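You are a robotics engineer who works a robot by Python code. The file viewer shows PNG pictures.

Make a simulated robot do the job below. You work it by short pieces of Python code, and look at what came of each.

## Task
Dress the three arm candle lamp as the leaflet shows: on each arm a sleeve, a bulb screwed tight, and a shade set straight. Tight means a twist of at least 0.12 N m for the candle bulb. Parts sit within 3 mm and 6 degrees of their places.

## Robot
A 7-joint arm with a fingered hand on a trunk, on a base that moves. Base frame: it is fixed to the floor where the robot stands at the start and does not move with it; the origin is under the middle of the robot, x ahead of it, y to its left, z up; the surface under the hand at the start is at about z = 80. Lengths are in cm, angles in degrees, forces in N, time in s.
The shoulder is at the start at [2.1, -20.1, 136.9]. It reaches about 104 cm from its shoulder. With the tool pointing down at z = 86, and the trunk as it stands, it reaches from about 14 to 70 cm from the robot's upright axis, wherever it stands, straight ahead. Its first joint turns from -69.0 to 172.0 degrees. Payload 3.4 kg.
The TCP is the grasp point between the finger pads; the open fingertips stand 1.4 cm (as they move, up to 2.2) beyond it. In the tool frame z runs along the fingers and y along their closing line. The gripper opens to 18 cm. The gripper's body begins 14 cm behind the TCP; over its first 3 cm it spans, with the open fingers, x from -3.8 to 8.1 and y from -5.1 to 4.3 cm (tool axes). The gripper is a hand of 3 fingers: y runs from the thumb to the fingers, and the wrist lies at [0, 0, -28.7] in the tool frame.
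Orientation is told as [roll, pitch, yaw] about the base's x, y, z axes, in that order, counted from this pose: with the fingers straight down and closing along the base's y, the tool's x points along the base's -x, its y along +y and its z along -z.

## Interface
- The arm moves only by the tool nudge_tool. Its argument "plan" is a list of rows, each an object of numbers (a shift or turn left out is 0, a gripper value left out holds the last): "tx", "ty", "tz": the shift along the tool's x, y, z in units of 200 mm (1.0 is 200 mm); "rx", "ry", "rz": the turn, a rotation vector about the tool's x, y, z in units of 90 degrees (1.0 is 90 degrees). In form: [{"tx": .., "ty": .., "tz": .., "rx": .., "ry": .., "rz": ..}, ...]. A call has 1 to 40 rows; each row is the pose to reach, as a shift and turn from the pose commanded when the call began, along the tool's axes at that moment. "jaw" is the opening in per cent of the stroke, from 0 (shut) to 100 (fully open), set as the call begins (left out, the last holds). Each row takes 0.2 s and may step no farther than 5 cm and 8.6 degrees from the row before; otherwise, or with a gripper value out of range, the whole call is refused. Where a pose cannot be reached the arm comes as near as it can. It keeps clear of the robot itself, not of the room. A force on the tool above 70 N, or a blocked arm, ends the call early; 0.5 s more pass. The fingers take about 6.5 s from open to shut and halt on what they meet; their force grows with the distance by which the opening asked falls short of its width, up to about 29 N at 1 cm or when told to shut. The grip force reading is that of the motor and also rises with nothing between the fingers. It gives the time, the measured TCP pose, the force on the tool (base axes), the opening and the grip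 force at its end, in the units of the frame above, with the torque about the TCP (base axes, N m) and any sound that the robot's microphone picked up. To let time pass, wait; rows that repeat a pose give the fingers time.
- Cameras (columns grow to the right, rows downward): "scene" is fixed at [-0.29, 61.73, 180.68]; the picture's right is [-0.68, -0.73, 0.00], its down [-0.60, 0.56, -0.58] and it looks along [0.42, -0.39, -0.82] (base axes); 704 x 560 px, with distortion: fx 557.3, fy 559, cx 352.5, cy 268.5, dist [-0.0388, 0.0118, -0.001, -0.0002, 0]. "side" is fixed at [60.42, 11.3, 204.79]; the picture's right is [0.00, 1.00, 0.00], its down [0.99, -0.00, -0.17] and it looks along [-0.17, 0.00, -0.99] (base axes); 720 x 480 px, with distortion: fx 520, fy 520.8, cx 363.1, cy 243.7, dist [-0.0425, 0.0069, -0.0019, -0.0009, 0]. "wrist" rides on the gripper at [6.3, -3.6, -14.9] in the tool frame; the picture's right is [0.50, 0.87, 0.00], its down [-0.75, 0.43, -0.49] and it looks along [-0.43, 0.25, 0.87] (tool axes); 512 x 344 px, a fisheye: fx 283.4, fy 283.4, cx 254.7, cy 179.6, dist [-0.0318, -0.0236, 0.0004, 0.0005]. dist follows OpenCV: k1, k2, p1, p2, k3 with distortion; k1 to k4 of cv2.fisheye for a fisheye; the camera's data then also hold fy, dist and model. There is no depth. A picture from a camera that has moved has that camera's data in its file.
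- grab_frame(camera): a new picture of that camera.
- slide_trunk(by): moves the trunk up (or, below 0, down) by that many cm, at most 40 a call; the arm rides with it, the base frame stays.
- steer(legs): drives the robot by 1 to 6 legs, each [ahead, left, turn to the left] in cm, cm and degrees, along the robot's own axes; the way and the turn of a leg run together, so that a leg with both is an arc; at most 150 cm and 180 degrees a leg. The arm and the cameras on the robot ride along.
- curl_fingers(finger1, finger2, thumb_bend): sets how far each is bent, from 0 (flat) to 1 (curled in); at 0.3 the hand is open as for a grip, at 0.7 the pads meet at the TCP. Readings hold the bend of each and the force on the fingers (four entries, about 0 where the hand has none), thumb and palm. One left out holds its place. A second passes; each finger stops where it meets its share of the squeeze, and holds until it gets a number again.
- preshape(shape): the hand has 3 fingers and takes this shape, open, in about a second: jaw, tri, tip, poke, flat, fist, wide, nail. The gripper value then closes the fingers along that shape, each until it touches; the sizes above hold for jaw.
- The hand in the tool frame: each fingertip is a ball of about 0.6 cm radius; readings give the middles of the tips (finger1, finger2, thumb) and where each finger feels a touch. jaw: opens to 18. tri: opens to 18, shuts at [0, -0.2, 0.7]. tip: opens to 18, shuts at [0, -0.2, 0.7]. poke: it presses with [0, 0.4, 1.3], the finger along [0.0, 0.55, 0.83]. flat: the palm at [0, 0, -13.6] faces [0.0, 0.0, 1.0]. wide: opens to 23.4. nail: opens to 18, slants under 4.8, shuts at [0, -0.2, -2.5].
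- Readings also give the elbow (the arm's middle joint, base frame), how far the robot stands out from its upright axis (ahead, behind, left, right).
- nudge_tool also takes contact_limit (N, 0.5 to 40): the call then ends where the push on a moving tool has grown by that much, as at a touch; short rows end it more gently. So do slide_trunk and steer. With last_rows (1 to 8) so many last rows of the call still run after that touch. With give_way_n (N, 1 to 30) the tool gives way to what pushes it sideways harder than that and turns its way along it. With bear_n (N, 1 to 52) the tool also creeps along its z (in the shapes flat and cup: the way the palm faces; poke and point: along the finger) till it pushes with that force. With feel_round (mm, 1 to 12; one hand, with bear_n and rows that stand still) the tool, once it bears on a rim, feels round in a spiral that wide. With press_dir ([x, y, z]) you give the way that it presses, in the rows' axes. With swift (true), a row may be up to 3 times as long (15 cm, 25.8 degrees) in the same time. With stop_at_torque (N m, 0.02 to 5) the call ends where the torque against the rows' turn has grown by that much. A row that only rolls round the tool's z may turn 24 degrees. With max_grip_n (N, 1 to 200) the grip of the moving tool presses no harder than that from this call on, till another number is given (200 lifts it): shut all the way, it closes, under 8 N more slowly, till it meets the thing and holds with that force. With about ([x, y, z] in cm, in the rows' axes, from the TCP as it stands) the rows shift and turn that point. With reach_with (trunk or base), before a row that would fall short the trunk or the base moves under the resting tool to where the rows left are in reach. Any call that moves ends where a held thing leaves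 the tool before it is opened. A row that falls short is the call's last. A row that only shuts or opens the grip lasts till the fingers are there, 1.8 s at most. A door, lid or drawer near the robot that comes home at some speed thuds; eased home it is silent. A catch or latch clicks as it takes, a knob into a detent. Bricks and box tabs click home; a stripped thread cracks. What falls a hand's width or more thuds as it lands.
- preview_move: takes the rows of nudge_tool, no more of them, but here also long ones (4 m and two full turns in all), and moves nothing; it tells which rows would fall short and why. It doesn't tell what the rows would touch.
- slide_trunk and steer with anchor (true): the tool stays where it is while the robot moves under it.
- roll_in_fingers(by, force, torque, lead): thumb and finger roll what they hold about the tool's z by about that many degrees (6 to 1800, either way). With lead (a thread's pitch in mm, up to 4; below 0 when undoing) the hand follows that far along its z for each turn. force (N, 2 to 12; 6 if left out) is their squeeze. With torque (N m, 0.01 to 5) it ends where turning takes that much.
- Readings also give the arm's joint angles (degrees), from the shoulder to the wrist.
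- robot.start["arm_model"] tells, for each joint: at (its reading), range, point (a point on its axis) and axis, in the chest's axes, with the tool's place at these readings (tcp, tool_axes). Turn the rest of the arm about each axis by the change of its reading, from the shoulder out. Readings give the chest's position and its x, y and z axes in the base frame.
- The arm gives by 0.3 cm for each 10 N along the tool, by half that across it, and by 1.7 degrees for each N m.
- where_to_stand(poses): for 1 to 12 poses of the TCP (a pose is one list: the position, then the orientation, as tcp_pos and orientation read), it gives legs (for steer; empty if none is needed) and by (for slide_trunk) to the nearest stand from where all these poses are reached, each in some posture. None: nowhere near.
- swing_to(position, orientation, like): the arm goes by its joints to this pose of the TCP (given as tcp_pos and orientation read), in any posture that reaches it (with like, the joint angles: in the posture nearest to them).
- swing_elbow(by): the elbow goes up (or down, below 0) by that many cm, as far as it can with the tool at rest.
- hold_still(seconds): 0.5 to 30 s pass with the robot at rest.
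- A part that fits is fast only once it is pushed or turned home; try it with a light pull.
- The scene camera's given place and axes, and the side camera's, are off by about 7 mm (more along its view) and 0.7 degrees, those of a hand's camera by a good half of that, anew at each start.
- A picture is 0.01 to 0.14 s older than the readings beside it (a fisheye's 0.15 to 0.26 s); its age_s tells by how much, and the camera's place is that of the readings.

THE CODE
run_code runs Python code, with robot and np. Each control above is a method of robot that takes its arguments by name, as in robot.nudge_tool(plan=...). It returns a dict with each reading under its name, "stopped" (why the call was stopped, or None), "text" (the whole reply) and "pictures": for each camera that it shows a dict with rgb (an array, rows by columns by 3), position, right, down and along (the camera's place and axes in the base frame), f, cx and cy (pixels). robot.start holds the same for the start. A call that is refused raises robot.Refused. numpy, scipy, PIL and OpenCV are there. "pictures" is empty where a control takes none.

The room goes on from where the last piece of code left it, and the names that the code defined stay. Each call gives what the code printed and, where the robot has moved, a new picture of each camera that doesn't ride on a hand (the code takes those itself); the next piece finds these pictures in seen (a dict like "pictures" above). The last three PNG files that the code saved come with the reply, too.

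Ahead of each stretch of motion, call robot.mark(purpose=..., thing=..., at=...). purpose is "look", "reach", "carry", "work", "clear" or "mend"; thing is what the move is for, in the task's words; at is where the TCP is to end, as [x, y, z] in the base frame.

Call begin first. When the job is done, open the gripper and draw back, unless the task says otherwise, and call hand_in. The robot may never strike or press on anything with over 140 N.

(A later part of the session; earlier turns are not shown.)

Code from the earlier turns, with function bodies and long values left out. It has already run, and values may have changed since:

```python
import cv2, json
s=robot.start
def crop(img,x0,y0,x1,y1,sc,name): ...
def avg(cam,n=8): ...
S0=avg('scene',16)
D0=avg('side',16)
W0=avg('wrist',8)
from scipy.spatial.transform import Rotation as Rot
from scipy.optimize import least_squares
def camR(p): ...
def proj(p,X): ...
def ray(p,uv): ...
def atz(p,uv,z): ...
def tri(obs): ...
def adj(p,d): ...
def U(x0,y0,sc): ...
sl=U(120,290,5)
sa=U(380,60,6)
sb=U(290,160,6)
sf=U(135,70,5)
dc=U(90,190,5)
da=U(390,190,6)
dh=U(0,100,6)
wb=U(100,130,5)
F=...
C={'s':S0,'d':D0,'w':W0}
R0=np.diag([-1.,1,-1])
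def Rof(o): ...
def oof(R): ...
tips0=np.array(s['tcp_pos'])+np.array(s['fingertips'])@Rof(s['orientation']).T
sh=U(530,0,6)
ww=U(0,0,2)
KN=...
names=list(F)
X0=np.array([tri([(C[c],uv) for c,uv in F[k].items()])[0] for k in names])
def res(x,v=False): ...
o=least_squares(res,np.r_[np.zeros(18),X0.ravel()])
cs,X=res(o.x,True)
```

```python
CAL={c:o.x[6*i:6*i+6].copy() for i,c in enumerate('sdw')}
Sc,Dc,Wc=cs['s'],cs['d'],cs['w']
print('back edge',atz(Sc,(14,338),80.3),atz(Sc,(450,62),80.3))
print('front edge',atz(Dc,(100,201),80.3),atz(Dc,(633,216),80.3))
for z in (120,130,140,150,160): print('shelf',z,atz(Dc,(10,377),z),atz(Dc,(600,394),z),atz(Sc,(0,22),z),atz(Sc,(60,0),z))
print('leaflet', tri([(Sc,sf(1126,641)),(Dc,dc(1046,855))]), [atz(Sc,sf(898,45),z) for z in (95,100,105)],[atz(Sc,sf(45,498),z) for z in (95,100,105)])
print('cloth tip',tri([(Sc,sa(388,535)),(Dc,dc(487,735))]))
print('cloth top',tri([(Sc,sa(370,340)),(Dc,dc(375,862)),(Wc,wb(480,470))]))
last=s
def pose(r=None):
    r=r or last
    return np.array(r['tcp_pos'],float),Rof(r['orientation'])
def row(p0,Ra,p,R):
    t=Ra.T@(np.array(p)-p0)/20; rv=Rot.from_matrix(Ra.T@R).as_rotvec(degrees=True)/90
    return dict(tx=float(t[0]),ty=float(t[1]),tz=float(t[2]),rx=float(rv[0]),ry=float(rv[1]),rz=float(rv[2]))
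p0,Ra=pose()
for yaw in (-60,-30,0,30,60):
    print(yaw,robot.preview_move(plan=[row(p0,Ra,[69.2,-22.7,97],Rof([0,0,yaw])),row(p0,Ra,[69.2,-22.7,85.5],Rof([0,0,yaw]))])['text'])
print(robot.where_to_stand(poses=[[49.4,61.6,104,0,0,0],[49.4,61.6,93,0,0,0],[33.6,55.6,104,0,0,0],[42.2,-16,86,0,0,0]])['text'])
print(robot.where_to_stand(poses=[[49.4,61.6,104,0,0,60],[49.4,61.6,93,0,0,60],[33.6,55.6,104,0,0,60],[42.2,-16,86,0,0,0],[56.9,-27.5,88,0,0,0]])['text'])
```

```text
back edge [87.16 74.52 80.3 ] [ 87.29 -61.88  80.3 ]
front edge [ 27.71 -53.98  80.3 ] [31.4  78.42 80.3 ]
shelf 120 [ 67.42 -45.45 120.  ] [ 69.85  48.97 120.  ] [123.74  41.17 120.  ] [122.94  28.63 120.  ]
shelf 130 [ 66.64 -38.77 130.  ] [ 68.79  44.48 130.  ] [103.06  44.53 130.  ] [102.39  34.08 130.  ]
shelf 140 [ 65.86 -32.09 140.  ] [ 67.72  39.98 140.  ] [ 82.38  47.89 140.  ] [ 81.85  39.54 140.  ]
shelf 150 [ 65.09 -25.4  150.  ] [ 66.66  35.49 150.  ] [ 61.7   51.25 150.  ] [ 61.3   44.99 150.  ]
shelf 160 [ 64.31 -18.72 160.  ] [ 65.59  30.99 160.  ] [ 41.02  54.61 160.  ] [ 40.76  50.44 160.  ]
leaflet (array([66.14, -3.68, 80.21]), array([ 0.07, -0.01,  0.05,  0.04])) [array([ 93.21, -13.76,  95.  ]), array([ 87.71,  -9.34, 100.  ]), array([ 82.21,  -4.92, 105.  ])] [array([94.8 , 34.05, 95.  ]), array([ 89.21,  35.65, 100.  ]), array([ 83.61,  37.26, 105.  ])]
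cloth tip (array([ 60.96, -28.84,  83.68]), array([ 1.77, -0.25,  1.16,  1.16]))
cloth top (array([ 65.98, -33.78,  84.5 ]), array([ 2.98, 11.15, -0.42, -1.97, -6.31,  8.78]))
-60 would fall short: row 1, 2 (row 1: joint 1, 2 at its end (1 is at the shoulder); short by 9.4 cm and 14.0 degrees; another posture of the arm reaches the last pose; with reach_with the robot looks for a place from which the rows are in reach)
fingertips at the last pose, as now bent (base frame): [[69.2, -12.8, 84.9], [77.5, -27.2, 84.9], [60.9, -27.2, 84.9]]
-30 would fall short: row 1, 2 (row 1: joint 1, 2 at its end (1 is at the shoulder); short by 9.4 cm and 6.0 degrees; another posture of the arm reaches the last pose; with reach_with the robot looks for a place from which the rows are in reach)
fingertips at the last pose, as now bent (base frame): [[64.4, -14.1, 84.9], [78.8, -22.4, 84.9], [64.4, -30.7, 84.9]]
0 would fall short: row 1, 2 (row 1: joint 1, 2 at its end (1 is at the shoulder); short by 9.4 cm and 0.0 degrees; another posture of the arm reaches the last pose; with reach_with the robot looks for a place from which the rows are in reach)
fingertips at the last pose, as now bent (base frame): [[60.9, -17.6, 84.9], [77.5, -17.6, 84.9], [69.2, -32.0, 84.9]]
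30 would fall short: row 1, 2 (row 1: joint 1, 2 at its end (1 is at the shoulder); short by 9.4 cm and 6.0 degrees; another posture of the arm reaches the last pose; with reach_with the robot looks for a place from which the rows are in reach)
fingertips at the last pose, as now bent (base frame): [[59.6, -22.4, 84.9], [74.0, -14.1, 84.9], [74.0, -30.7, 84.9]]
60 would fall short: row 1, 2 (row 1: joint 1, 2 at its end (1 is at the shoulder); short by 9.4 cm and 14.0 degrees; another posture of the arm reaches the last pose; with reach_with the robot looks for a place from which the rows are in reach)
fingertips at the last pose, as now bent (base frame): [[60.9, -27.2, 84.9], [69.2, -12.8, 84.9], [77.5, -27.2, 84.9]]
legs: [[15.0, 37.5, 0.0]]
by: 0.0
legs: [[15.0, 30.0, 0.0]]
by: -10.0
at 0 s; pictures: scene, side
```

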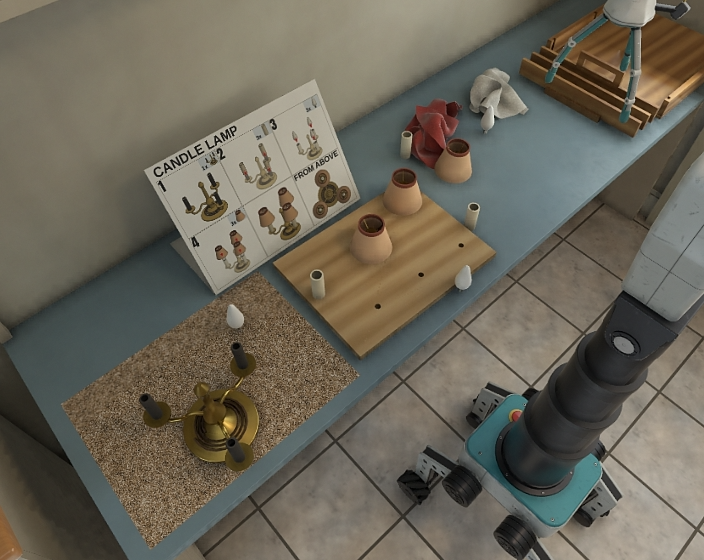

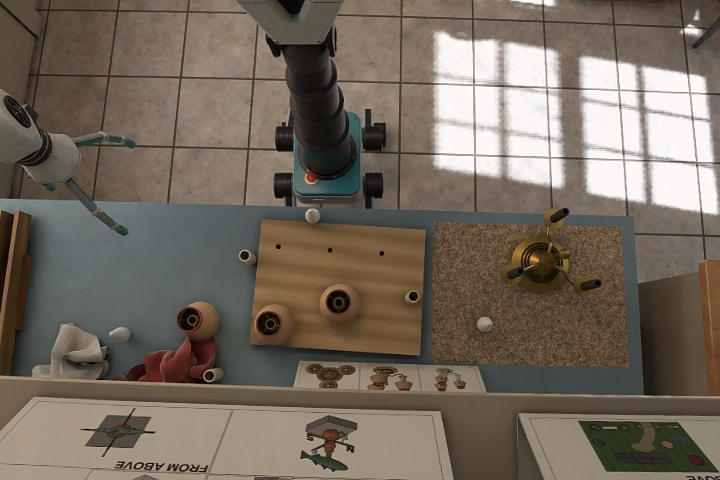

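```python
AM=s['arm_model'];q0=np.array(AM['at']);QR=np.array(AM['range'])
AP=np.array(AM['point']);AA=np.array(AM['axis']);AA/=np.linalg.norm(AA,axis=1)[:,None]
def fk(q):
    R=np.eye(3);t=np.zeros(3);pts=[]
    for i in range(7):
        pts.append(R@AP[i]+t)
        Ri=Rot.from_rotvec(AA[i]*np.radians(q[i]-q0[i])).as_matrix()
        t=R@(AP[i]-Ri@AP[i])+t;R=R@Ri
    return R@np.array(AM['tcp'])+t,R@np.array(AM['tool_axes']).T,np.array(pts)
def ik(p,R,chest,qs,hd=0,w=0.003):
    Rc=Rot.from_euler('z',hd,degrees=True).as_matrix()
    pl=Rc.T@(np.array(p)-chest);Rl=Rc.T@R
    def f(q):
        a,b,_=fk(q);return np.r_[a-pl,Rot.from_matrix(b.T@Rl).as_rotvec(degrees=True)*.5,(q-qs)*w]
    r=least_squares(f,np.clip(qs,QR[:,0]+1,QR[:,1]-1),bounds=(QR[:,0],QR[:,1]))
    return r.x,np.linalg.norm(r.fun[:6]),Rc@fk(r.x)[2][3]+chest
qs=np.array([60,40,-40,70,-60,80,0.])
T={'sl3':(69.2,-22.7,85.5),'sl2':(42.2,-16,85.5),'sl1':(51.7,22.5,87),'b3':(60.2,-44.5,83.5),'b2':(32.1,-.8,83.5),'b1':(57.9,39.4,83.5),'sh3':(56.9,-27.5,87),'A':(46.7,45,100),'B':(49.4,61.6,93),'Bh':(49.4,61.6,112),'C':(33.6,55.6,100)}
for ch in ([8,30,136.8],[10,30,130],[10,10,130]):
    print(ch)
    for k,p in T.items():
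        print(k,*ik(p,Rof([0,0,60]),np.array(ch,float),qs))
crop(S0['rgb']*1.3,380,150,704,560,3,'a.png')
crop(D0['rgb']*1.5,230,0,420,220,5,'b.png')
```

```text
[8, 30, 136.8]
sl3 [  61.92   45.84  -68.19   29.13 -100.03   73.95   10.96] 0.0025076621935312057 [ 35.94 -14.9  124.58]
sl2 [ 32.06  85.62 -64.43  99.58 -99.85  58.99  45.62] 0.003709142857939273 [ 14.1  -27.47 132.99]
sl1 [  46.04   34.8   -63.08  100.06 -124.32   93.93   85.38] 0.0036725473068204783 [ 34.79  -9.03 115.1 ]
b3 [  54.83   48.33   11.58    7.03 -164.     70.33  -22.08] 3.1295472626783027 [ 32.16 -18.55 125.29]
b2 [  22.97   80.75  -63.27  124.71 -122.26   63.78   79.03] 0.005639380722821422 [ 14.68 -26.86 129.46]
b1 [  55.82    9.19  -74.15   70.34 -124.51   86.61   87.32] 0.0033899679715437983 [ 42.18   7.49 116.14]
sh3 [ 45.47  68.08 -58.88  59.73 -97.56  73.    18.33] 0.0012637856845970667 [ 23.06 -24.03 126.51]
A [  63.94    5.22  -72.33   93.74 -115.75  104.9   110.95] 0.003797219215190378 [ 44.95  10.16 120.94]
B [  67.04  -19.71  -82.24   54.28 -116.36   89.26  102.59] 0.0033735486627027816 [ 42.38  26.6  123.61]
Bh [ 86.81 -19.57 -78.18  58.71 -99.21  99.08 107.22] 0.0030361241721064075 [ 45.01  26.55 135.63]
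C [  60.2   -12.8   -77.92   93.16 -119.51  108.04  127.92] 0.004242518735160559 [ 42.14  22.19 119.23]
[10, 30, 130]
sl3 [  62.19   54.84  -63.69   46.03 -103.03   81.49   18.51] 0.0011898533969523447 [ 34.18 -19.16 120.2 ]
sl2 [ 37.54  93.96 -65.68 107.81 -95.55  62.34  45.89] 0.0036085387172591415 [ 13.03 -27.89 130.99]
sl1 [  50.21   36.59  -61.51  108.18 -118.92  100.7    90.78] 0.0037035879121902885 [ 37.87 -10.08 110.66]
b3 [  61.23   51.37    6.94    7.11 -164.     78.54  -23.  ] 0.8084641499435681 [ 34.16 -19.66 121.76]
b2 [  31.74   89.14  -67.01  134.14 -116.43   65.87   80.46] 0.005581445958143791 [ 14.75 -27.74 128.05]
b1 [  58.99   11.43  -72.3    80.39 -121.56   94.14   92.92] 0.003426298342951478 [ 45.2    5.97 111.34]
sh3 [ 46.25  75.21 -55.88  69.48 -96.32  78.54  21.66] 0.0014587502625556586 [ 22.03 -25.87 123.13]
A [  71.87    4.51  -72.5    97.45 -106.57  107.15  117.59] 0.0038906776199096786 [ 48.82  10.67 119.13]
B [  72.47  -18.9   -80.51   61.68 -111.72   94.73  108.22] 0.003378876694292338 [ 45.73  26.1  119.98]
Bh [ 94.42 -19.86 -76.87  59.95 -92.08 101.82 110.08] 0.0029839691581378205 [ 46.79  26.74 133.56]
C [  71.41  -15.08  -78.38   95.45 -107.12  107.12  136.02] 0.004389428720948062 [ 46.49  23.69 119.18]
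[10, 10, 130]
sl3 [  59.65   48.63  -63.04   69.45 -109.06   86.11   46.77] 0.0020260281489690984 [ 36.38 -36.36 117.68]
sl2 [  34.45   71.12  -54.26  124.26 -112.86   84.05   78.86] 0.004160863322192497 [ 21.82 -44.93 119.15]
sl1 [  58.36    8.88  -71.89   90.02 -121.66  100.53  103.  ] 0.0036996558412468275 [ 45.14 -12.34 110.9 ]
b3 [ 48.24  68.28 -57.91  65.05 -99.68  77.41  23.6 ] 0.001437887407640466 [ 25.48 -44.1  120.5 ]
b2 [  23.43   45.6   -54.14  137.9  -132.5   105.75  101.34] 0.004931140561281203 [ 25.03 -35.12 104.68]
b1 [  67.97  -19.76  -82.98   42.1  -114.36   83.91   91.81] 0.0031658526549420917 [ 44.56   6.64 117.31]
sh3 [  46.56   67.65  -55.44   93.67 -105.28   84.51   51.9 ] 0.002661587745123323 [ 25.49 -43.94 119.97]
A [ 87.9  -23.   -89.44  60.34 -92.19  89.29 113.32] 0.44759555259178385 [ 45.97   8.69 128.89]
B [  75.25  -23.    -86.88   56.9  -104.44   72.61  109.27] 12.42333333149607 [ 44.92   8.64 121.58]
Bh [105.15 -23.   -94.17  56.9  -70.77  71.94 108.96] 12.34028375838173 [ 44.85   8.74 138.82]
C [ 85.37 -23.   -89.33  76.23 -93.48  78.37 129.04] 9.09026914565711 [ 45.88   8.68 127.39]
at 0 s; pictures: a.png, b.png
```

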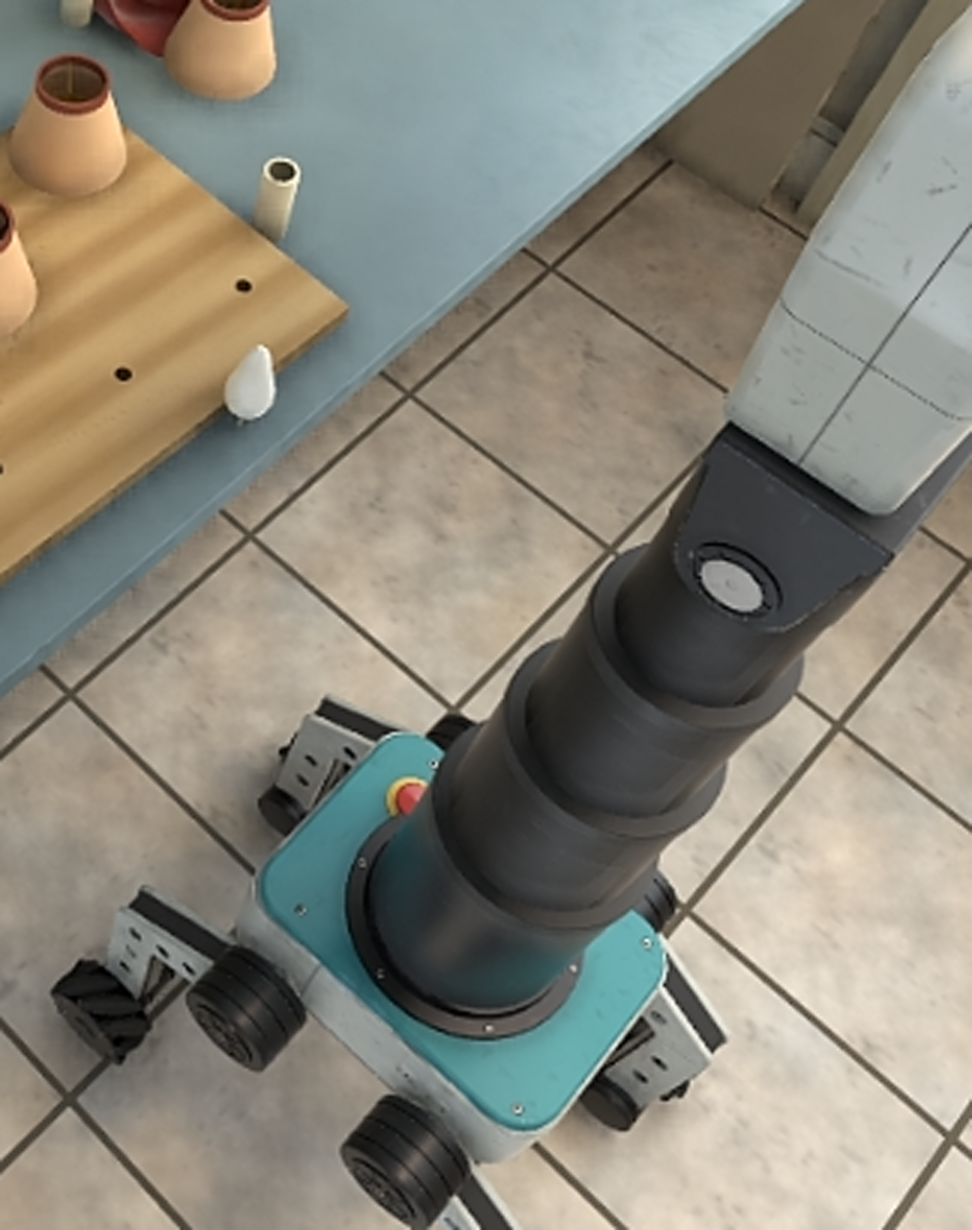

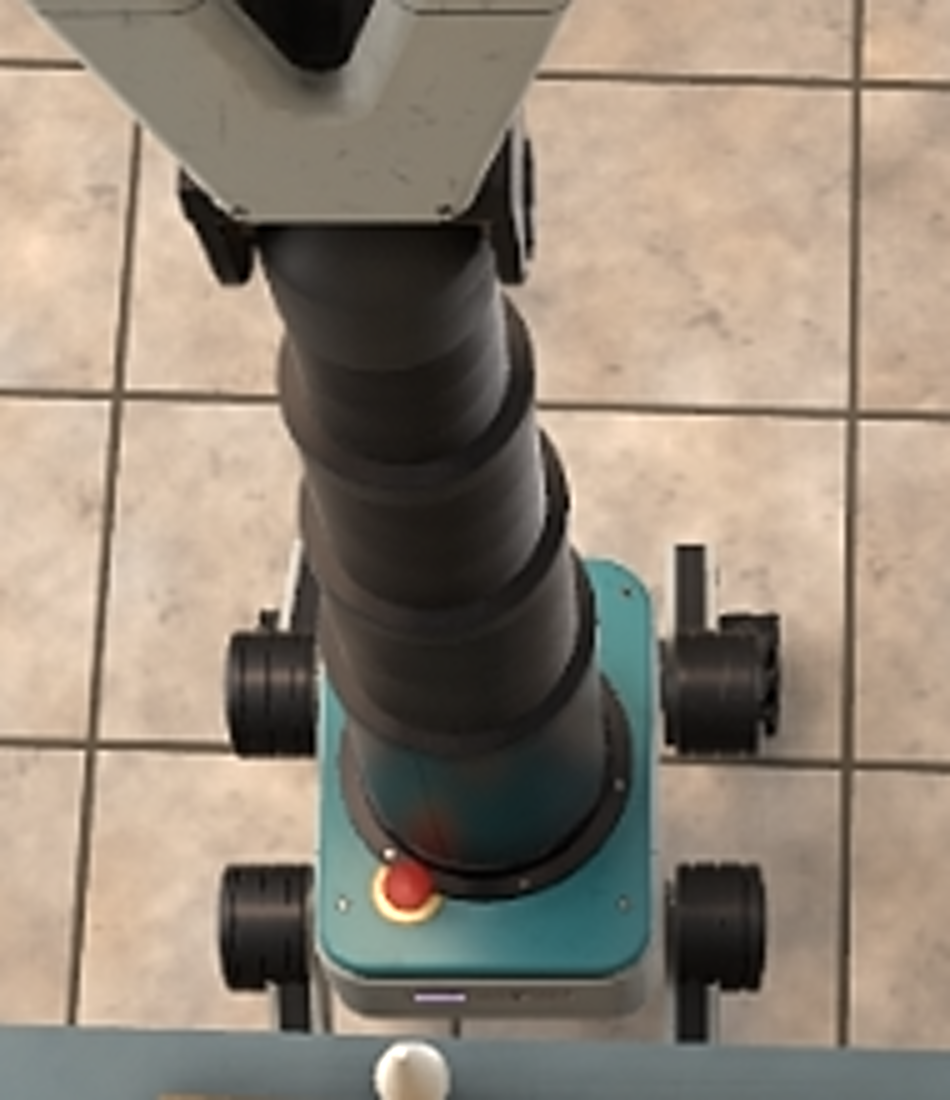

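```python
T['b2h']=(32.1,-.8,104);T['Ch']=(33.6,55.6,112);T['sl2h']=(42.2,-16,104)
for ch,hd in (([11,28,136.8],10),([10,28,136.8],20),([8,28,136.8],28),([10,30,136.8],25)):
    print(ch,hd)
    for k,p in T.items():
        q,e,el=ik(p,Rof([0,0,30]),np.array(ch,float),np.array([60,50,-65,80,-100,80,60.]),hd)
        print('  ',k,q.round(0),round(e,2),el.round(0))
print(atz(Sc,(530,262),0),atz(Sc,(200,535),0),atz(Sc,(205,555),0))
```

```text
[11, 28, 136.8] 10
   sl3 [ 48.  68. -65.  54. -94.  70.  53.] 0.0 [ 36. -22. 127.]
   sl2 [ 45. 100. -90. 109. -99.  46.  83.] 0.0 [ 21. -29. 139.]
   sl1 [  46.   45.  -68.  109. -121.   89.  128.] 0.0 [ 42. -12. 118.]
   b3 [ 41.  64. -54.  13. -85.  70.  11.] 0.01 [ 36. -21. 124.]
   b2 [  36.   89.  -88.  133. -131.   55.  127.] 0.0 [ 25. -28. 134.]
   b1 [  53.   19.  -72.   81. -125.   88.  127.] 0.0 [ 48.   5. 115.]
   sh3 [ 44.  88. -78.  75. -82.  58.  54.] 0.0 [ 26. -28. 134.]
   A [  62.   11.  -70.  101. -115.  106.  151.] 0.0 [ 51.  11. 120.]
   B [  63.  -12.  -75.   63. -123.   95.  140.] 0.0 [ 47.  26. 121.]
   Bh [  81.  -13.  -71.   66. -107.  105.  145.] 0.0 [ 50.  27. 132.]
   C [  56.  -10.  -73.   96. -124.  112.  164.] 0.0 [ 46.  24. 117.]
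   b2h [ 35. 116. -59. 144. -91.  61. 104.] 2.36 [ 16. -27. 150.]
   Ch [107.  -9. -98.  96. -74.  77. 172.] 0.01 [ 50.  25. 148.]
   sl2h [ 63. 116. -80. 120. -87.  71.  75.] 0.0 [ 11. -28. 144.]
[10, 28, 136.8] 20
   sl3 [ 40.  81. -70.  58. -79.  61.  53.] 0.0 [ 38. -22. 131.]
   sl2 [  47.  109. -102.  110.  -96.   36.   83.] 0.0 [ 24. -27. 143.]
   sl1 [  44.   56.  -66.  113. -118.   84.  133.] 0.0 [ 45. -12. 121.]
   b3 [ 14.  74. -46.  18. -65.  66.  11.] 0.0 [ 36. -22. 125.]
   b2 [  40.   96.  -99.  135. -136.   48.  137.] 0.01 [ 31. -26. 138.]
   b1 [  51.   29.  -69.   86. -123.   87.  131.] 0.0 [ 50.   5. 116.]
   sh3 [ 49.  99. -95.  77. -70.  48.  50.] 0.0 [ 30. -26. 139.]
   A [  61.   22.  -68.  105. -114.  106.  155.] 0.0 [ 53.  11. 120.]
   B [  62.   -1.  -72.   69. -122.   95.  144.] 0.0 [ 49.  26. 120.]
   Bh [  80.   -1.  -69.   72. -106.  106.  150.] 0.0 [ 53.  27. 132.]
   C [  57.   -1.  -70.  100. -122.  112.  168.] 0.0 [ 48.  25. 117.]
   b2h [ 54. 128. -83. 144. -90.  61.  97.] 3.11 [ 14. -26. 150.]
   Ch [ 117.   -1. -110.  100.  -65.   67.  172.] 0.01 [ 50.  26. 153.]
   sl2h [ 66. 129. -88. 122. -86.  68.  72.] 0.0 [ 11. -26. 146.]
[8, 28, 136.8] 28
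   sl3 [ 38.  88. -81.  57. -64.  54.  49.] 0.0 [ 39. -21. 134.]
   sl2 [  50.  114. -111.  109.  -91.   31.   79.] 0.0 [ 26. -25. 145.]
   sl1 [  42.   66.  -67.  114. -115.   78.  135.] 0.0 [ 46. -12. 124.]
   b3 [  2.  71. -30.   5. -63.  69.   4.] 0.01 [ 38. -18. 123.]
   b2 [  47.  102. -110.  135. -138.   44.  141.] 0.01 [ 33. -24. 140.]
   b1 [  49.   38.  -67.   88. -121.   85.  133.] 0.0 [ 51.   5. 117.]
   sh3 [  59.  105. -111.   76.  -63.   45.   46.] 0.0 [ 31. -25. 140.]
   A [  60.   31.  -65.  107. -112.  104.  156.] 0.0 [ 54.  11. 121.]
   B [  62.    8.  -70.   72. -121.   95.  145.] 0.0 [ 50.  26. 120.]
   Bh [  80.    8.  -68.   76. -105.  107.  151.] 0.0 [ 54.  27. 131.]
   C [  57.    8.  -67.  102. -120.  111.  171.] 0.0 [ 49.  25. 117.]
   b2h [ 59. 138. -91. 144. -90.  59.  93.] 2.69 [ 12. -24. 151.]
   Ch [ 120.    6. -116.  103.  -63.   64.  172.] 0.01 [ 49.  27. 155.]
   sl2h [ 69. 137. -93. 120. -85.  67.  69.] 0.0 [ 10. -25. 146.]
[10, 30, 136.8] 25
   sl3 [ 38.  87. -79.  58. -67.  55.  48.] 0.0 [ 39. -20. 134.]
   sl2 [  51.  114. -111.  108.  -90.   31.   75.] 0.0 [ 25. -24. 145.]
   sl1 [  42.   66.  -67.  117. -116.   79.  135.] 0.0 [ 46. -12. 124.]
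   b3 [ 14.  74. -97.   9.  -8.  66.   0.] 0.16 [ 38. -18. 124.]
   b2 [  48.  103. -112.  134. -138.   42.  137.] 0.01 [ 31. -23. 140.]
   b1 [  48.   38.  -67.   91. -122.   86.  133.] 0.0 [ 51.   4. 117.]
   sh3 [  58.  104. -109.   75.  -63.   45.   44.] 0.0 [ 31. -24. 140.]
   A [  59.   30.  -66.  111. -112.  105.  157.] 0.0 [ 55.  11. 121.]
   B [  61.    7.  -70.   77. -122.   97.  147.] 0.0 [ 52.  26. 119.]
   Bh [  79.    7.  -69.   80. -104.  107.  154.] 0.0 [ 55.  28. 131.]
   C [  55.    6.  -68.  106. -121.  114.  172.] 0.0 [ 50.  26. 116.]
   b2h [ 59. 140. -93. 144. -90.  58.  87.] 2.5 [ 10. -21. 151.]
   Ch [ 124.    3. -118.  107.  -60.   59.  172.] 0.01 [ 49.  28. 158.]
   sl2h [ 69. 137. -93. 120. -85.  67.  66.] 0.0 [ 10. -23. 146.]
[ 47.2  -81.35   0.  ] [54.51 72.96  0.  ] [48.98 75.03  0.  ]
at 0 s; pictures: none, as the robot has not moved
```

```python
from scipy.spatial.transform import Slerp
def Y(yaw): return Rof([0,0,yaw])
def pv(*wps):
    p0,Ra=pose()
    r=robot.preview_move(plan=[row(p0,Ra,p,R) for p,R in wps]);print(r['text'].split('fingertips')[0]);return r
r=pv(([42.2,-16,97],Y(80)),([42.2,-16,85],Y(80)))
print({k:v for k,v in r.items() if k!='pictures'})
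r=pv(([42.2,-16,97],Y(80)),([42.2,-16,85],Y(80)),([42.2,-16,104],Y(80)),([38,27,106],Y(80)))
print(ik([42.2,-16,98],Y(80),np.array(s['chest position']),np.array([50,50,-60,100,-110,85,60.])))
```

```text
would fall short: row 2 (row 2: joint 1, 2 at its end (1 is at the shoulder); short by 8.6 cm and 0.0 degrees; another posture of the arm reaches the last pose; with reach_with the robot looks for a place from which the rows are in reach)

{'stopped': None, 'text': 'would fall short: row 2 (row 2: joint 1, 2 at its end (1 is at the shoulder); short by 8.6 cm and 0.0 degrees; another posture of the arm reaches the last pose; with reach_with the robot looks for a place from which the rows are in reach)\nfingertips at the last pose, as now bent (base frame): [[36.0, -23.1, 84.4], [38.9, -6.7, 84.4], [51.6, -17.4, 84.4]]', 'would fall short': 'row 2 (row 2: joint 1, 2 at its end (1 is at the shoulder); short by 8.6 cm and 0.0 degrees; another posture of the arm reaches the last pose; with reach_with the robot looks for a place from which the rows are in reach)', 'fingertips at the last pose, as now bent (base frame)': [[36.0, -23.1, 84.4], [38.9, -6.7, 84.4], [51.6, -17.4, 84.4]]}
would fall short: row 2, 3, 4 (row 2: joint 1, 2 at its end (1 is at the shoulder); short by 8.6 cm and 0.0 degrees; another posture of the arm reaches the last pose; with reach_with the robot looks for a place from which the rows are in reach)

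(array([  55.51,   48.99,  -62.26,  111.97, -110.  ,   98.05,   66.09]), np.float64(0.0005117135170162094), array([ 25.5 , -47.33, 122.84]))
at 0 s; pictures: scene, side
```

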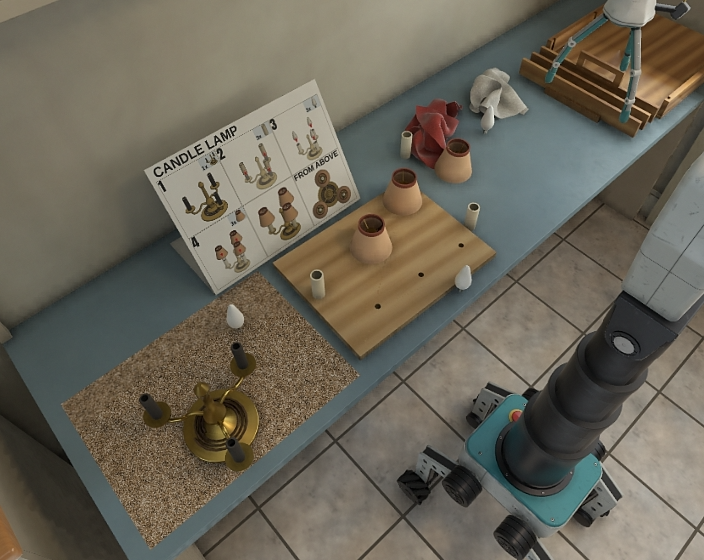

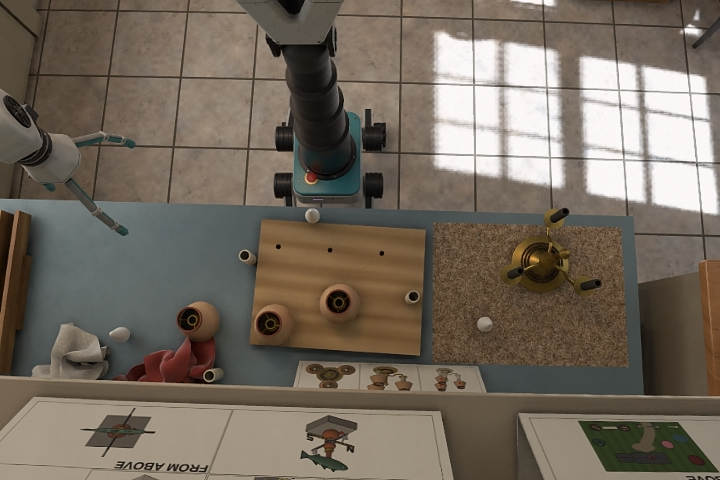

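```python
def show(r):
    print({k:r[k] for k in r if k in('stopped','clock','tcp_pos','orientation','wrist_force','moment','finger_gap','grasp_force','finger forces','fingertips','joint angles','elbow')})
    ex={k:v for k,v in r.items() if k not in s and k!='pictures'}
    if ex: print(ex)
def do(r,q=False):
    global last
    last=r
    if not q or r['stopped']: show(r)
    return r
robot.mark(purpose='reach',thing='sleeve',at=[42.2,-16,85.5])
do(robot.preshape(shape='tip'))
q,_,_=ik([42.2,-16,106],Y(80),np.array(s['chest position']),np.array([55,55,-62,110,-110,90,66.]));print(q)
do(robot.swing_to(position=[42.2,-16,106],orientation=[0,0,80],like=[float(v) for v in q]))
print(last['text'])
VW={}
def snap(name,cams=('wrist','scene','side'),n=6):
    VW[name]={c[0] if c!='side' else 'd':avg(c,n) for c in cams}
    VW[name]['r']={k:v for k,v in last.items() if k!='pictures'}
    return VW[name]
VW['v0']={'s':S0,'d':D0,'w':W0,'r':{k:v for k,v in s.items() if k!='pictures'}}
v=snap('v1');crop(v['w']['rgb'],0,0,512,344,3,'w.png')
```

```text
{'stopped': None, 'clock': 0.9, 'tcp_pos': [33.49, -37.12, 113.15], 'orientation': [0.1, 0.1, 0.0], 'wrist_force': [0.0, 0.3, 0.4], 'moment': [0.02, -0.02, -0.02], 'finger_gap': 17.99, 'grasp_force': 0.1, 'finger forces': [0.1, 0.0, 0.1, 0.0, 0.0, 0.0], 'fingertips': [[8.35, 4.75, 0.74], [-8.36, 4.8, 0.77], [0.02, -9.55, 0.71]], 'joint angles': [2.4, 104.8, -3.1, 122.3, -77.9, 81.6, 120.7], 'elbow': [4.92, -57.57, 146.67]}
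[  64.3    49.21  -61.2   113.75 -101.69  104.12   68.9 ]
{'stopped': None, 'clock': 4.6, 'tcp_pos': [42.24, -15.97, 105.9], 'orientation': [0.1, -0.2, 80.0], 'wrist_force': [-0.1, -0.6, -0.3], 'moment': [-0.01, -0.02, 0.01], 'finger_gap': 17.99, 'grasp_force': 0.1, 'finger forces': [0.0, 0.0, 0.0, 0.0, 0.0, 0.1], 'fingertips': [[8.35, 4.75, 0.74], [-8.36, 4.8, 0.77], [0.02, -9.55, 0.71]], 'joint angles': [65.1, 48.9, -61.8, 114.3, -101.6, 104.4, 69.9], 'elbow': [27.7, -47.41, 126.99]}
clock: 4.6
tcp_pos: [42.24, -15.97, 105.9]
orientation: [0.1, -0.2, 80.0]
wrist_force: [-0.1, -0.6, -0.3]
moment: [-0.01, -0.02, 0.01]
finger_gap: 17.99
grasp_force: 0.1
shape: tip
bend: [0.3, 0.3, 0.3]
finger forces: [0.0, 0.0, 0.0, 0.0, 0.0, 0.1]
fingertips: [[8.35, 4.75, 0.74], [-8.36, 4.8, 0.77], [0.02, -9.55, 0.71]]
joint angles: [65.1, 48.9, -61.8, 114.3, -101.6, 104.4, 69.9]
elbow: [27.7, -47.41, 126.99]
trunk travel left (down, up): [-47.4, 6.8]
robot x, y, heading: [0.27, 0.09, 0.3]
stands out: [53.1, 25.6, 23.9, 55.9]
chest position: [0.5, -0.54, 136.75]
chest axes: [[1.0, 0.0001, -0.005], [-0.0001, 1.0, 0.0043], [0.005, -0.0043, 1.0]]
at 5 s; pictures: scene, side, w.png
```

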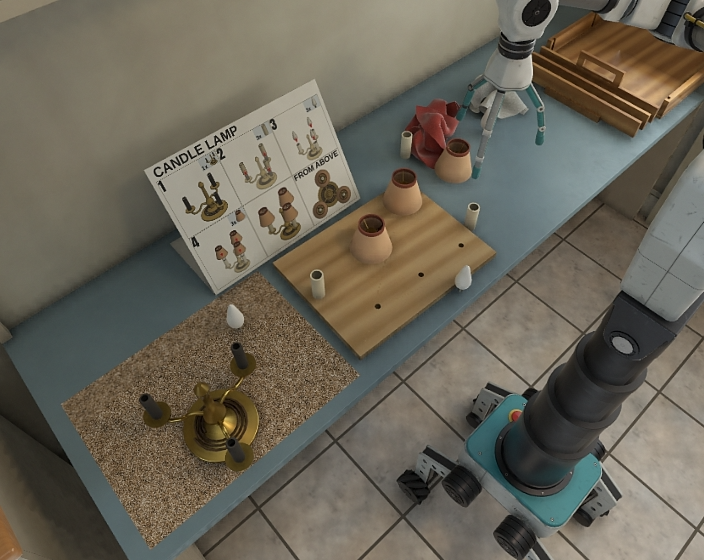

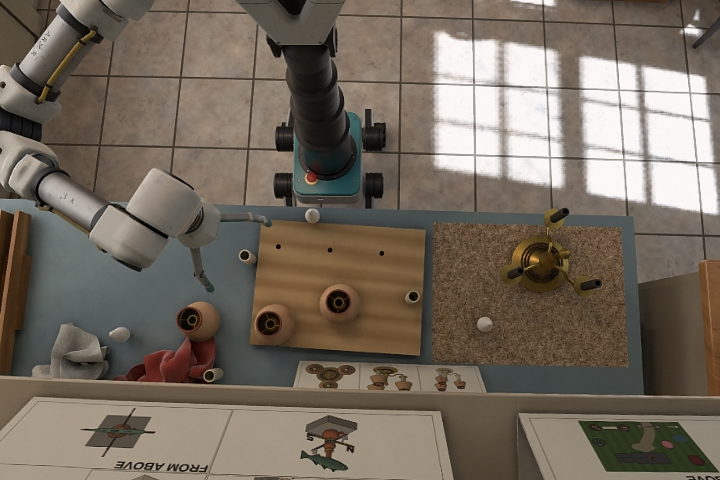

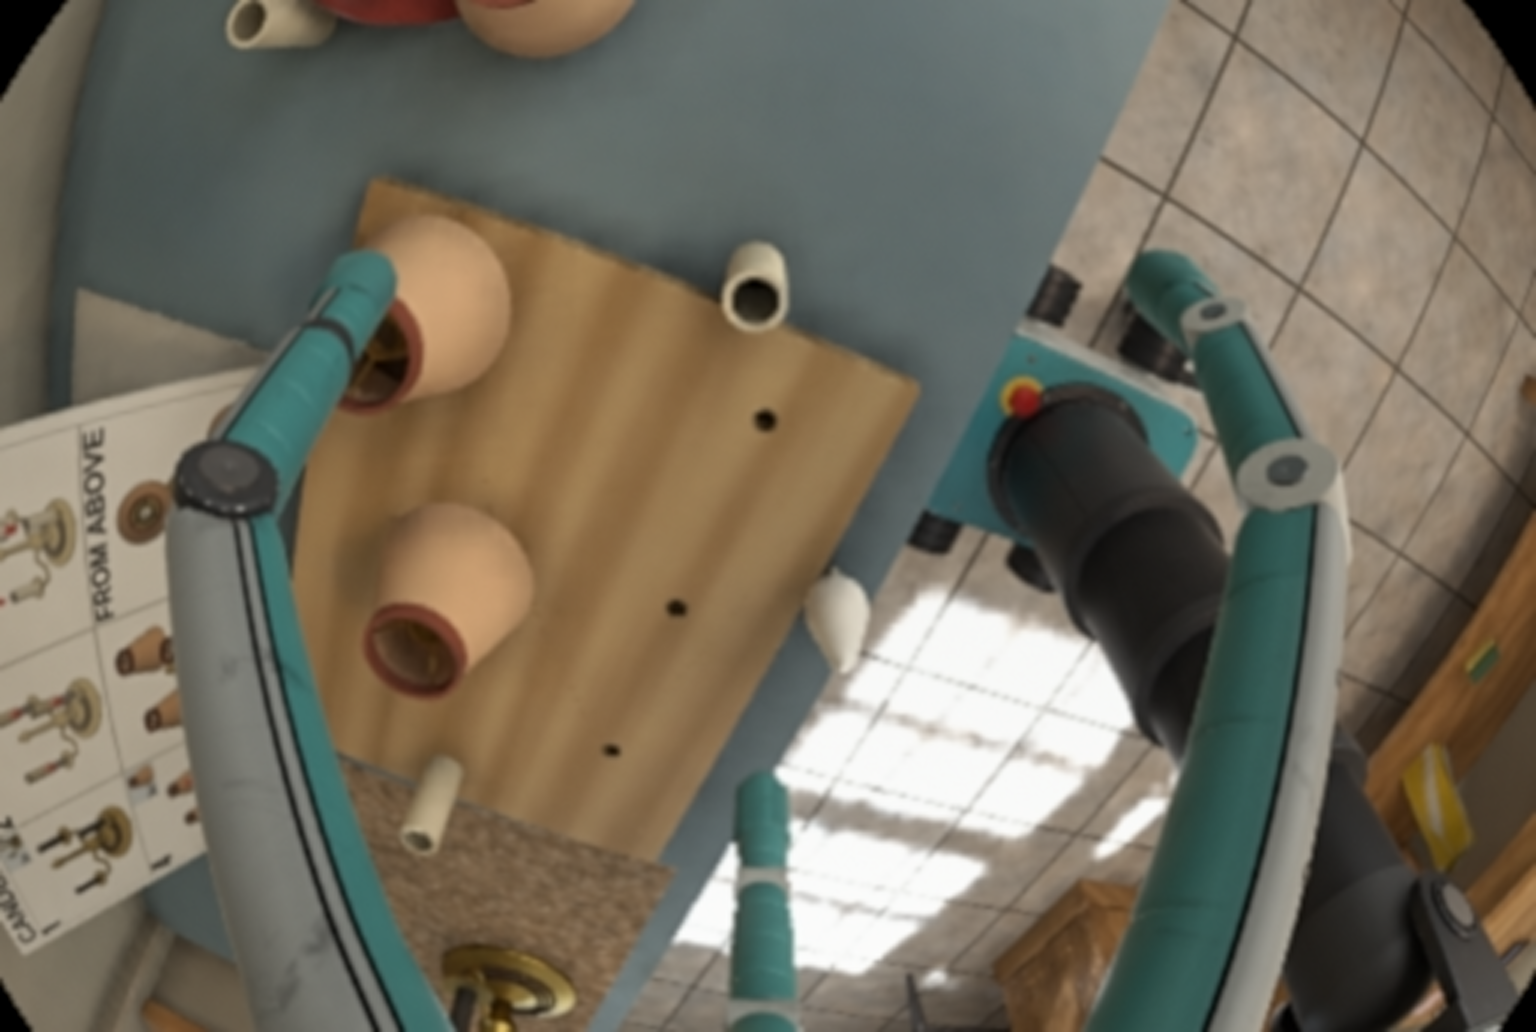

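```python
from scipy.ndimage import map_coordinates, gaussian_filter1d
def gray(p): return p['rgb']@np.array([.3,.55,.15])
def circ(p,X,r,pol=1,rng=.4,N=48,img=None,ang=None,it=3,Rm=np.eye(3),fixr=False):
    g=gray(p) if img is None else img
    X=np.array(X,float);a=np.linspace(0,2*np.pi,N,endpoint=False) if ang is None else np.radians(ang)
    for _ in range(it):
        t=np.linspace(max(r-rng,.02),r+rng,61);E=[];Wt=[]
        for th in a:
            d2=np.array([np.cos(th),np.sin(th),0]);d=Rm@d2
            uv=proj(p,X+t[:,None]*d)
            I=map_coordinates(g,[uv[:,1],uv[:,0]],order=1,mode='nearest')
            step=np.linalg.norm(uv[1]-uv[0])
            G=gaussian_filter1d(I,max(.6/step,1),order=1,mode='nearest')
            G=G*pol if pol else np.abs(G)
            i=np.argmax(G)
            if 0<i<60 and G[i]>0: E.append(t[i]*d2[:2]);Wt.append(G[i]/step)
        if len(E)<8: return None
        E=np.array(E);Wt=np.array(Wt);Wt=np.sqrt(np.minimum(Wt/np.median(Wt),1))
        o=least_squares(lambda x:np.r_[Wt*(np.linalg.norm(E-x[:2],axis=1)-x[2]),(x[2]-r)*(1e3 if fixr else 0)],[0,0,r],loss='soft_l1',f_scale=.03)
        X=X+Rm@np.r_[o.x[:2],0];r=o.x[2];rng=max(rng*.7,.2)
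    return X,r,np.std(o.fun),proj(p,X)[0]
def cam(v,c): return adj(VW[v][c],CAL[c])
w3=U(0,0,3)
OBS=[]  # view,cam,feature,uv,sigma
RAD={'sock':.55,'sl':1.0,'h':.6}
def addc(v,c,k,uv=None,pr=True):
    p=cam(v,c);P=X[k] if uv is None else atz(p,uv,X[k][2])
    r=RAD[k[:-1]];o=circ(p,P,r,rng=.35)
    if pr: print(v,c,k,o[0],round(o[1],3),round(o[2],3),o[3]-proj(p,X[k])[0])
    OBS.append((v,c,k,o[3],.2))
X['h3']=atz(Dc,(381.5,253),81.8)
for k,ob in F.items():
    for c,uv in ob.items():
        if k[:-1] in RAD: addc('v0',c,k,uv)
        elif 'tip' not in k: OBS.append(('v0',c,k,uv,.3 if 'sh' in k else .6))
addc('v0','d','h3');addc('v0','s','h3',(377.5,306))
for k,uv in dict(sl2=w3(755,299),h1=w3(765,420),h2=w3(677,608),h3=w3(612,750),sl3=w3(249,21),sl1=w3(422,840)).items(): addc('v1','w',k,uv)
OBS+=[('v1','w','bc1',w3(921,386),.6),('v1','w','bc3',w3(371,180),.8),('v1','w','sh1',w3(414,653),.6)]
```

```text
v0 s sockA [46.72 44.92 94.37] 0.65 0.039 [ 0.02 -0.21]
v0 d sockA [46.72 44.96 94.37] 0.569 0.029 [0.07 0.12]
v0 s sockB [49.45 61.56 94.33] 0.687 0.066 [ 0.18 -0.48]
v0 d sockB [49.41 61.66 94.33] 0.609 0.019 [0.14 0.07]
v0 s sockC [33.64 55.63 94.3 ] 0.588 0.015 [-0.11 -0.27]
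v0 d sockC [33.53 55.75 94.3 ] 0.699 0.036 [ 0.46 -0.31]
v0 s sl1 [51.71 22.46 88.43] 1.009 0.022 [-0.18 -0.14]
v0 d sl1 [51.64 22.47 88.43] 1.012 0.018 [ 0.06 -0.06]
v0 s sl2 [ 42.24 -15.93  86.87] 0.97 0.023 [-0.17 -0.07]
v0 d sl2 [ 42.22 -15.93  86.87] 1.014 0.025 [0.06 0.09]
v0 w sl2 [ 42.26 -15.88  86.87] 0.947 0.013 [0.06 0.4 ]
v0 s sl3 [ 69.15 -22.68  86.82] 0.964 0.028 [-0.06  0.19]
v0 d sl3 [ 69.12 -22.75  86.82] 1.0 0.022 [-0.02 -0.32]
v0 w sl3 [ 69.23 -22.73  86.82] 0.9 0.012 [-0.01  0.14]
v0 s h1 [39.25 -9.12 81.81] 0.554 0.023 [ 0.2 -0. ]
v0 d h1 [39.27 -9.07 81.81] 0.581 0.017 [ 0.07 -0.02]
v0 w h1 [39.32 -9.04 81.81] 0.541 0.011 [0.05 0.27]
v0 s h2 [40.    3.32 81.79] 0.571 0.02 [0.04 0.15]
v0 d h2 [40.07  3.3  81.79] 0.537 0.022 [0.02 0.15]
v0 w h2 [40.08  3.39 81.79] 0.569 0.007 [0.1  0.29]
v0 d h3 [40.85 15.7  81.8 ] 0.557 0.028 [-0.17 -0.16]
v0 s h3 [40.78 15.73 81.8 ] 0.614 0.016 [0.38 0.3 ]
v1 w sl2 [ 42.45 -15.4   86.87] 0.975 0.009 [-3.39  3.26]
v1 w h1 [39.51 -8.55 81.81] 0.528 0.012 [-2.68  2.62]
v1 w h2 [40.36  3.83 81.79] 0.528 0.013 [-2.73  1.87]
v1 w h3 [41.14 16.21 81.8 ] 0.484 0.007 [-1.81  1.25]
v1 w sl3 [ 69.44 -22.25  86.82] 0.971 0.015 [-2.26  3.14]
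v1 w sl1 [51.91 23.21 88.43] 0.889 0.017 [-1.39  1.79]
at 5 s; pictures: none, as the robot has not moved
```

```python
def vadj(p,tcp,d):
    q=dict(p);Rr=Rot.from_rotvec(np.radians(d[3:])).as_matrix()
    q['position']=tcp+Rr@(np.array(p['position'])-tcp)+d[:3]
    q['right'],q['down'],q['along']=camR(p)@Rr.T
    return q
KN2=[('v0',c,P,uv,2.5 if c=='w' else .8) for c,P,uv in KN]
def BA(pr=True):
    global X,CAL,VD
    nm=sorted({o[2] for o in OBS});vs=sorted({o[0] for o in OBS if o[1]=='w'})
    grp={}
    for v,c,k,uv,sg in OBS: grp.setdefault((v,c),[]).append((nm.index(k),uv,sg))
    grp={g:(np.array([a[0] for a in l]),np.array([a[1] for a in l]),np.array([a[2] for a in l])[:,None]) for g,l in grp.items()}
    def f(x,fin=False):
        cal={c:x[6*i:6*i+6] for i,c in enumerate('sdw')}
        vd=x[18:18+6*len(vs)].reshape(-1,6);P=x[18+6*len(vs):].reshape(-1,3);Z=dict(zip(nm,P));r=[]
        for (v,c),(ix,uv,sg) in grp.items():
            p=adj(VW[v][c],cal[c])
            if c=='w': p=vadj(p,np.array(VW[v]['r']['tcp_pos']),vd[vs.index(v)])
            e=proj(p,P[ix])-uv;r+=list((e/sg).ravel())
            if fin and pr: print(v,c,'rms',np.sqrt((e**2).mean()).round(2),'worst',nm[ix[np.abs(e/sg).max(1).argmax()]],np.abs(e).max().round(2))
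        for v,c,Pk,uv,sg in KN2: r+=list((proj(adj(VW[v][c],cal[c]),Pk)[0]-uv)/sg)
        for g in (['sockA','sockB','sockC'],['h1','h2','h3','bc1','bc2','bc3'],['sl2','sl3'],['sh1','sh2']):
            z=np.array([Z[k][2] for k in g]);r+=list((z-z.mean())/0.04)
        r.append(((Z['sl1'][2]-Z['sl2'][2])-(Z['sh1'][2]-Z['sh3'][2]))/0.05)
        L=np.array([np.linalg.norm(Z[a]-Z[b]) for a,b in(('sockA','sockB'),('sockB','sockC'),('sockC','sockA'))]);r+=list((L-L.mean())/0.02)
        r+=list(x[:12]/np.tile([.4,.4,.7,.45,.45,.45],2));r+=list(x[12:18]/np.array([.22,.22,.45,.25,.25,.25]))
        r+=list((vd/np.array([.05,.05,.05,.08,.08,.08])).ravel())
        if fin: return cal,Z,dict(zip(vs,vd))
        return np.array(r)
    o=least_squares(f,np.r_[CAL['s'],CAL['d'],CAL['w'],np.zeros(6*len(vs)),np.array([X[k] for k in nm]).ravel()],loss='soft_l1',f_scale=2)
    CAL,Z,VD=f(o.x,True);X.update(Z)
    sd=np.sqrt(np.diag(np.linalg.inv(o.jac.T@o.jac)))
    print('cost',o.cost,CAL,'sd w',sd[12:18]);
    if pr:
        print(VD)
        for k,e in zip(nm,sd[18+6*len(vs):].reshape(-1,3)): print(k,X[k],e)
BA()
```

```text
v0 s rms 0.19 worst sh3 0.54
v0 d rms 0.23 worst bc1 1.1
v0 w rms 0.37 worst bc1 1.22
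v1 w rms 0.15 worst h2 0.34
cost 28.748973881242733 {'s': array([ 0.15,  0.18, -0.2 , -0.35,  0.01, -0.66]), 'd': array([ 0.03,  0.32, -0.57, -0.26, -0.21,  0.29]), 'w': array([ 0.04,  0.  , -1.12,  0.14, -0.22, -0.09])} sd w [0.1  0.09 0.1  0.1  0.13 0.14]
{'v0': array([ 0.03,  0.01,  0.01,  0.02, -0.05, -0.03]), 'v1': array([-0.02, -0.06,  0.01, -0.05,  0.02,  0.03])}
bc1 [ 32.55 -13.14  81.73] [0.1  0.11 0.19]
bc2 [64.99 24.98 81.76] [0.22 0.23 0.19]
bc3 [ 62.38 -14.79  81.76] [0.16 0.13 0.19]
fin [43.29 54.83 96.46] [0.23 0.29 0.28]
h1 [39.31 -8.69 81.78] [0.09 0.09 0.18]
h2 [40.12  3.78 81.76] [0.11 0.12 0.19]
h3 [40.91 16.24 81.76] [0.13 0.16 0.19]
mat1 [66.69 28.19 79.65] [0.24 0.24 0.36]
sh1 [53.06  6.22 89.4 ] [0.13 0.14 0.17]
sh2 [57.89 -9.12 89.38] [0.12 0.11 0.17]
sh3 [ 57.03 -27.31  87.74] [0.12 0.1  0.17]
sl1 [51.78 23.05 88.58] [0.15 0.19 0.18]
sl2 [ 42.28 -15.57  86.89] [0.08 0.08 0.17]
sl3 [ 69.39 -22.45  86.84] [0.15 0.12 0.17]
sockA [46.76 45.61 94.72] [0.19 0.25 0.19]
sockB [49.52 62.38 94.73] [0.23 0.31 0.2 ]
sockC [33.6  56.4  94.73] [0.21 0.29 0.2 ]
at 5 s; pictures: none, as the robot has not moved
```

```python
def path_rows(wps,step=3.5,ang=7.5,minrows=1,blend=4.,start=None):
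    p0,Ra=start or pose()
    P=[p0]+[np.array(w[0],float) for w in wps];Rs=[Ra]+[w[1] for w in wps]
    n=len(P)-1
    cost=np.array([max(np.linalg.norm(P[i+1]-P[i])/step,np.degrees(Rot.from_matrix(Rs[i].T@Rs[i+1]).magnitude())/ang,1e-3) for i in range(n)])
    Tk=np.r_[0,np.cumsum(cost)];sl_=Slerp(Tk,Rot.from_matrix(Rs));P=np.array(P)
    lin=lambda t:np.array([np.interp(t,Tk,P[:,j]) for j in range(3)])
    def at(t):
        for i in range(1,n):
            b=min(blend/step,cost[i-1]*.5,cost[i]*.5)
            if b>0 and abs(t-Tk[i])<b:
                u=(t-Tk[i]+b)/(2*b);return (1-u)**2*lin(Tk[i]-b)+2*u*(1-u)*P[i]+u*u*lin(Tk[i]+b)
        return lin(t)
    N=max(minrows,1)
    while True:
        w=np.minimum(1,np.minimum(np.arange(1,N+1),np.arange(N,0,-1))/3.)
        if w.sum()>=Tk[-1]: break
        N+=1
    ts=np.minimum(np.cumsum(w)/w.sum()*Tk[-1],Tk[-1])
    return [row(p0,Ra,at(t),sl_(t).as_matrix()) for t in ts]
def go(*wps,gap=None,step=3.5,ang=7.5,minrows=1,hold=0,blend=4.,q=False,**kw):
    rows=path_rows(wps,step,ang,minrows,blend);rows+= [rows[-1]]*hold
    if gap is not None: kw['jaw']=float(np.clip(gap/18*100,0,100))
    return do(robot.nudge_tool(plan=rows,**kw),q)
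pv(([42.28,-15.57,89.5],Y(80)),([42.28,-15.57,85],Y(80)))
go(([42.28,-15.57,89.5],Y(80)),gap=5.5,minrows=20)
v=snap('v2');crop(v['w']['rgb'],0,0,512,344,3,'w.png');crop(v['s']['rgb']*1.3,420,100,550,250,6,'a.png')
```

```text
every row is in reach

{'stopped': None, 'clock': 8.9, 'tcp_pos': [42.13, -15.54, 89.63], 'orientation': [-0.2, 0.2, 80.0], 'wrist_force': [-0.2, 0.4, -0.2], 'moment': [0.0, 0.03, -0.03], 'finger_gap': 5.6, 'grasp_force': 0.1, 'finger forces': [0.0, 0.0, 0.0, 0.0, 0.0, 0.0], 'fingertips': [[3.05, 1.79, 0.73], [-3.0, 1.66, 0.72], [-0.03, -3.33, 0.66]], 'joint angles': [54.8, 48.1, -72.7, 107.7, -115.2, 87.7, 66.6], 'elbow': [25.38, -46.61, 121.71]}
{"joints allow a turn about the tool's z of": [110.0, -240.0]}
at 9 s; pictures: scene, side, w.png, a.png
```

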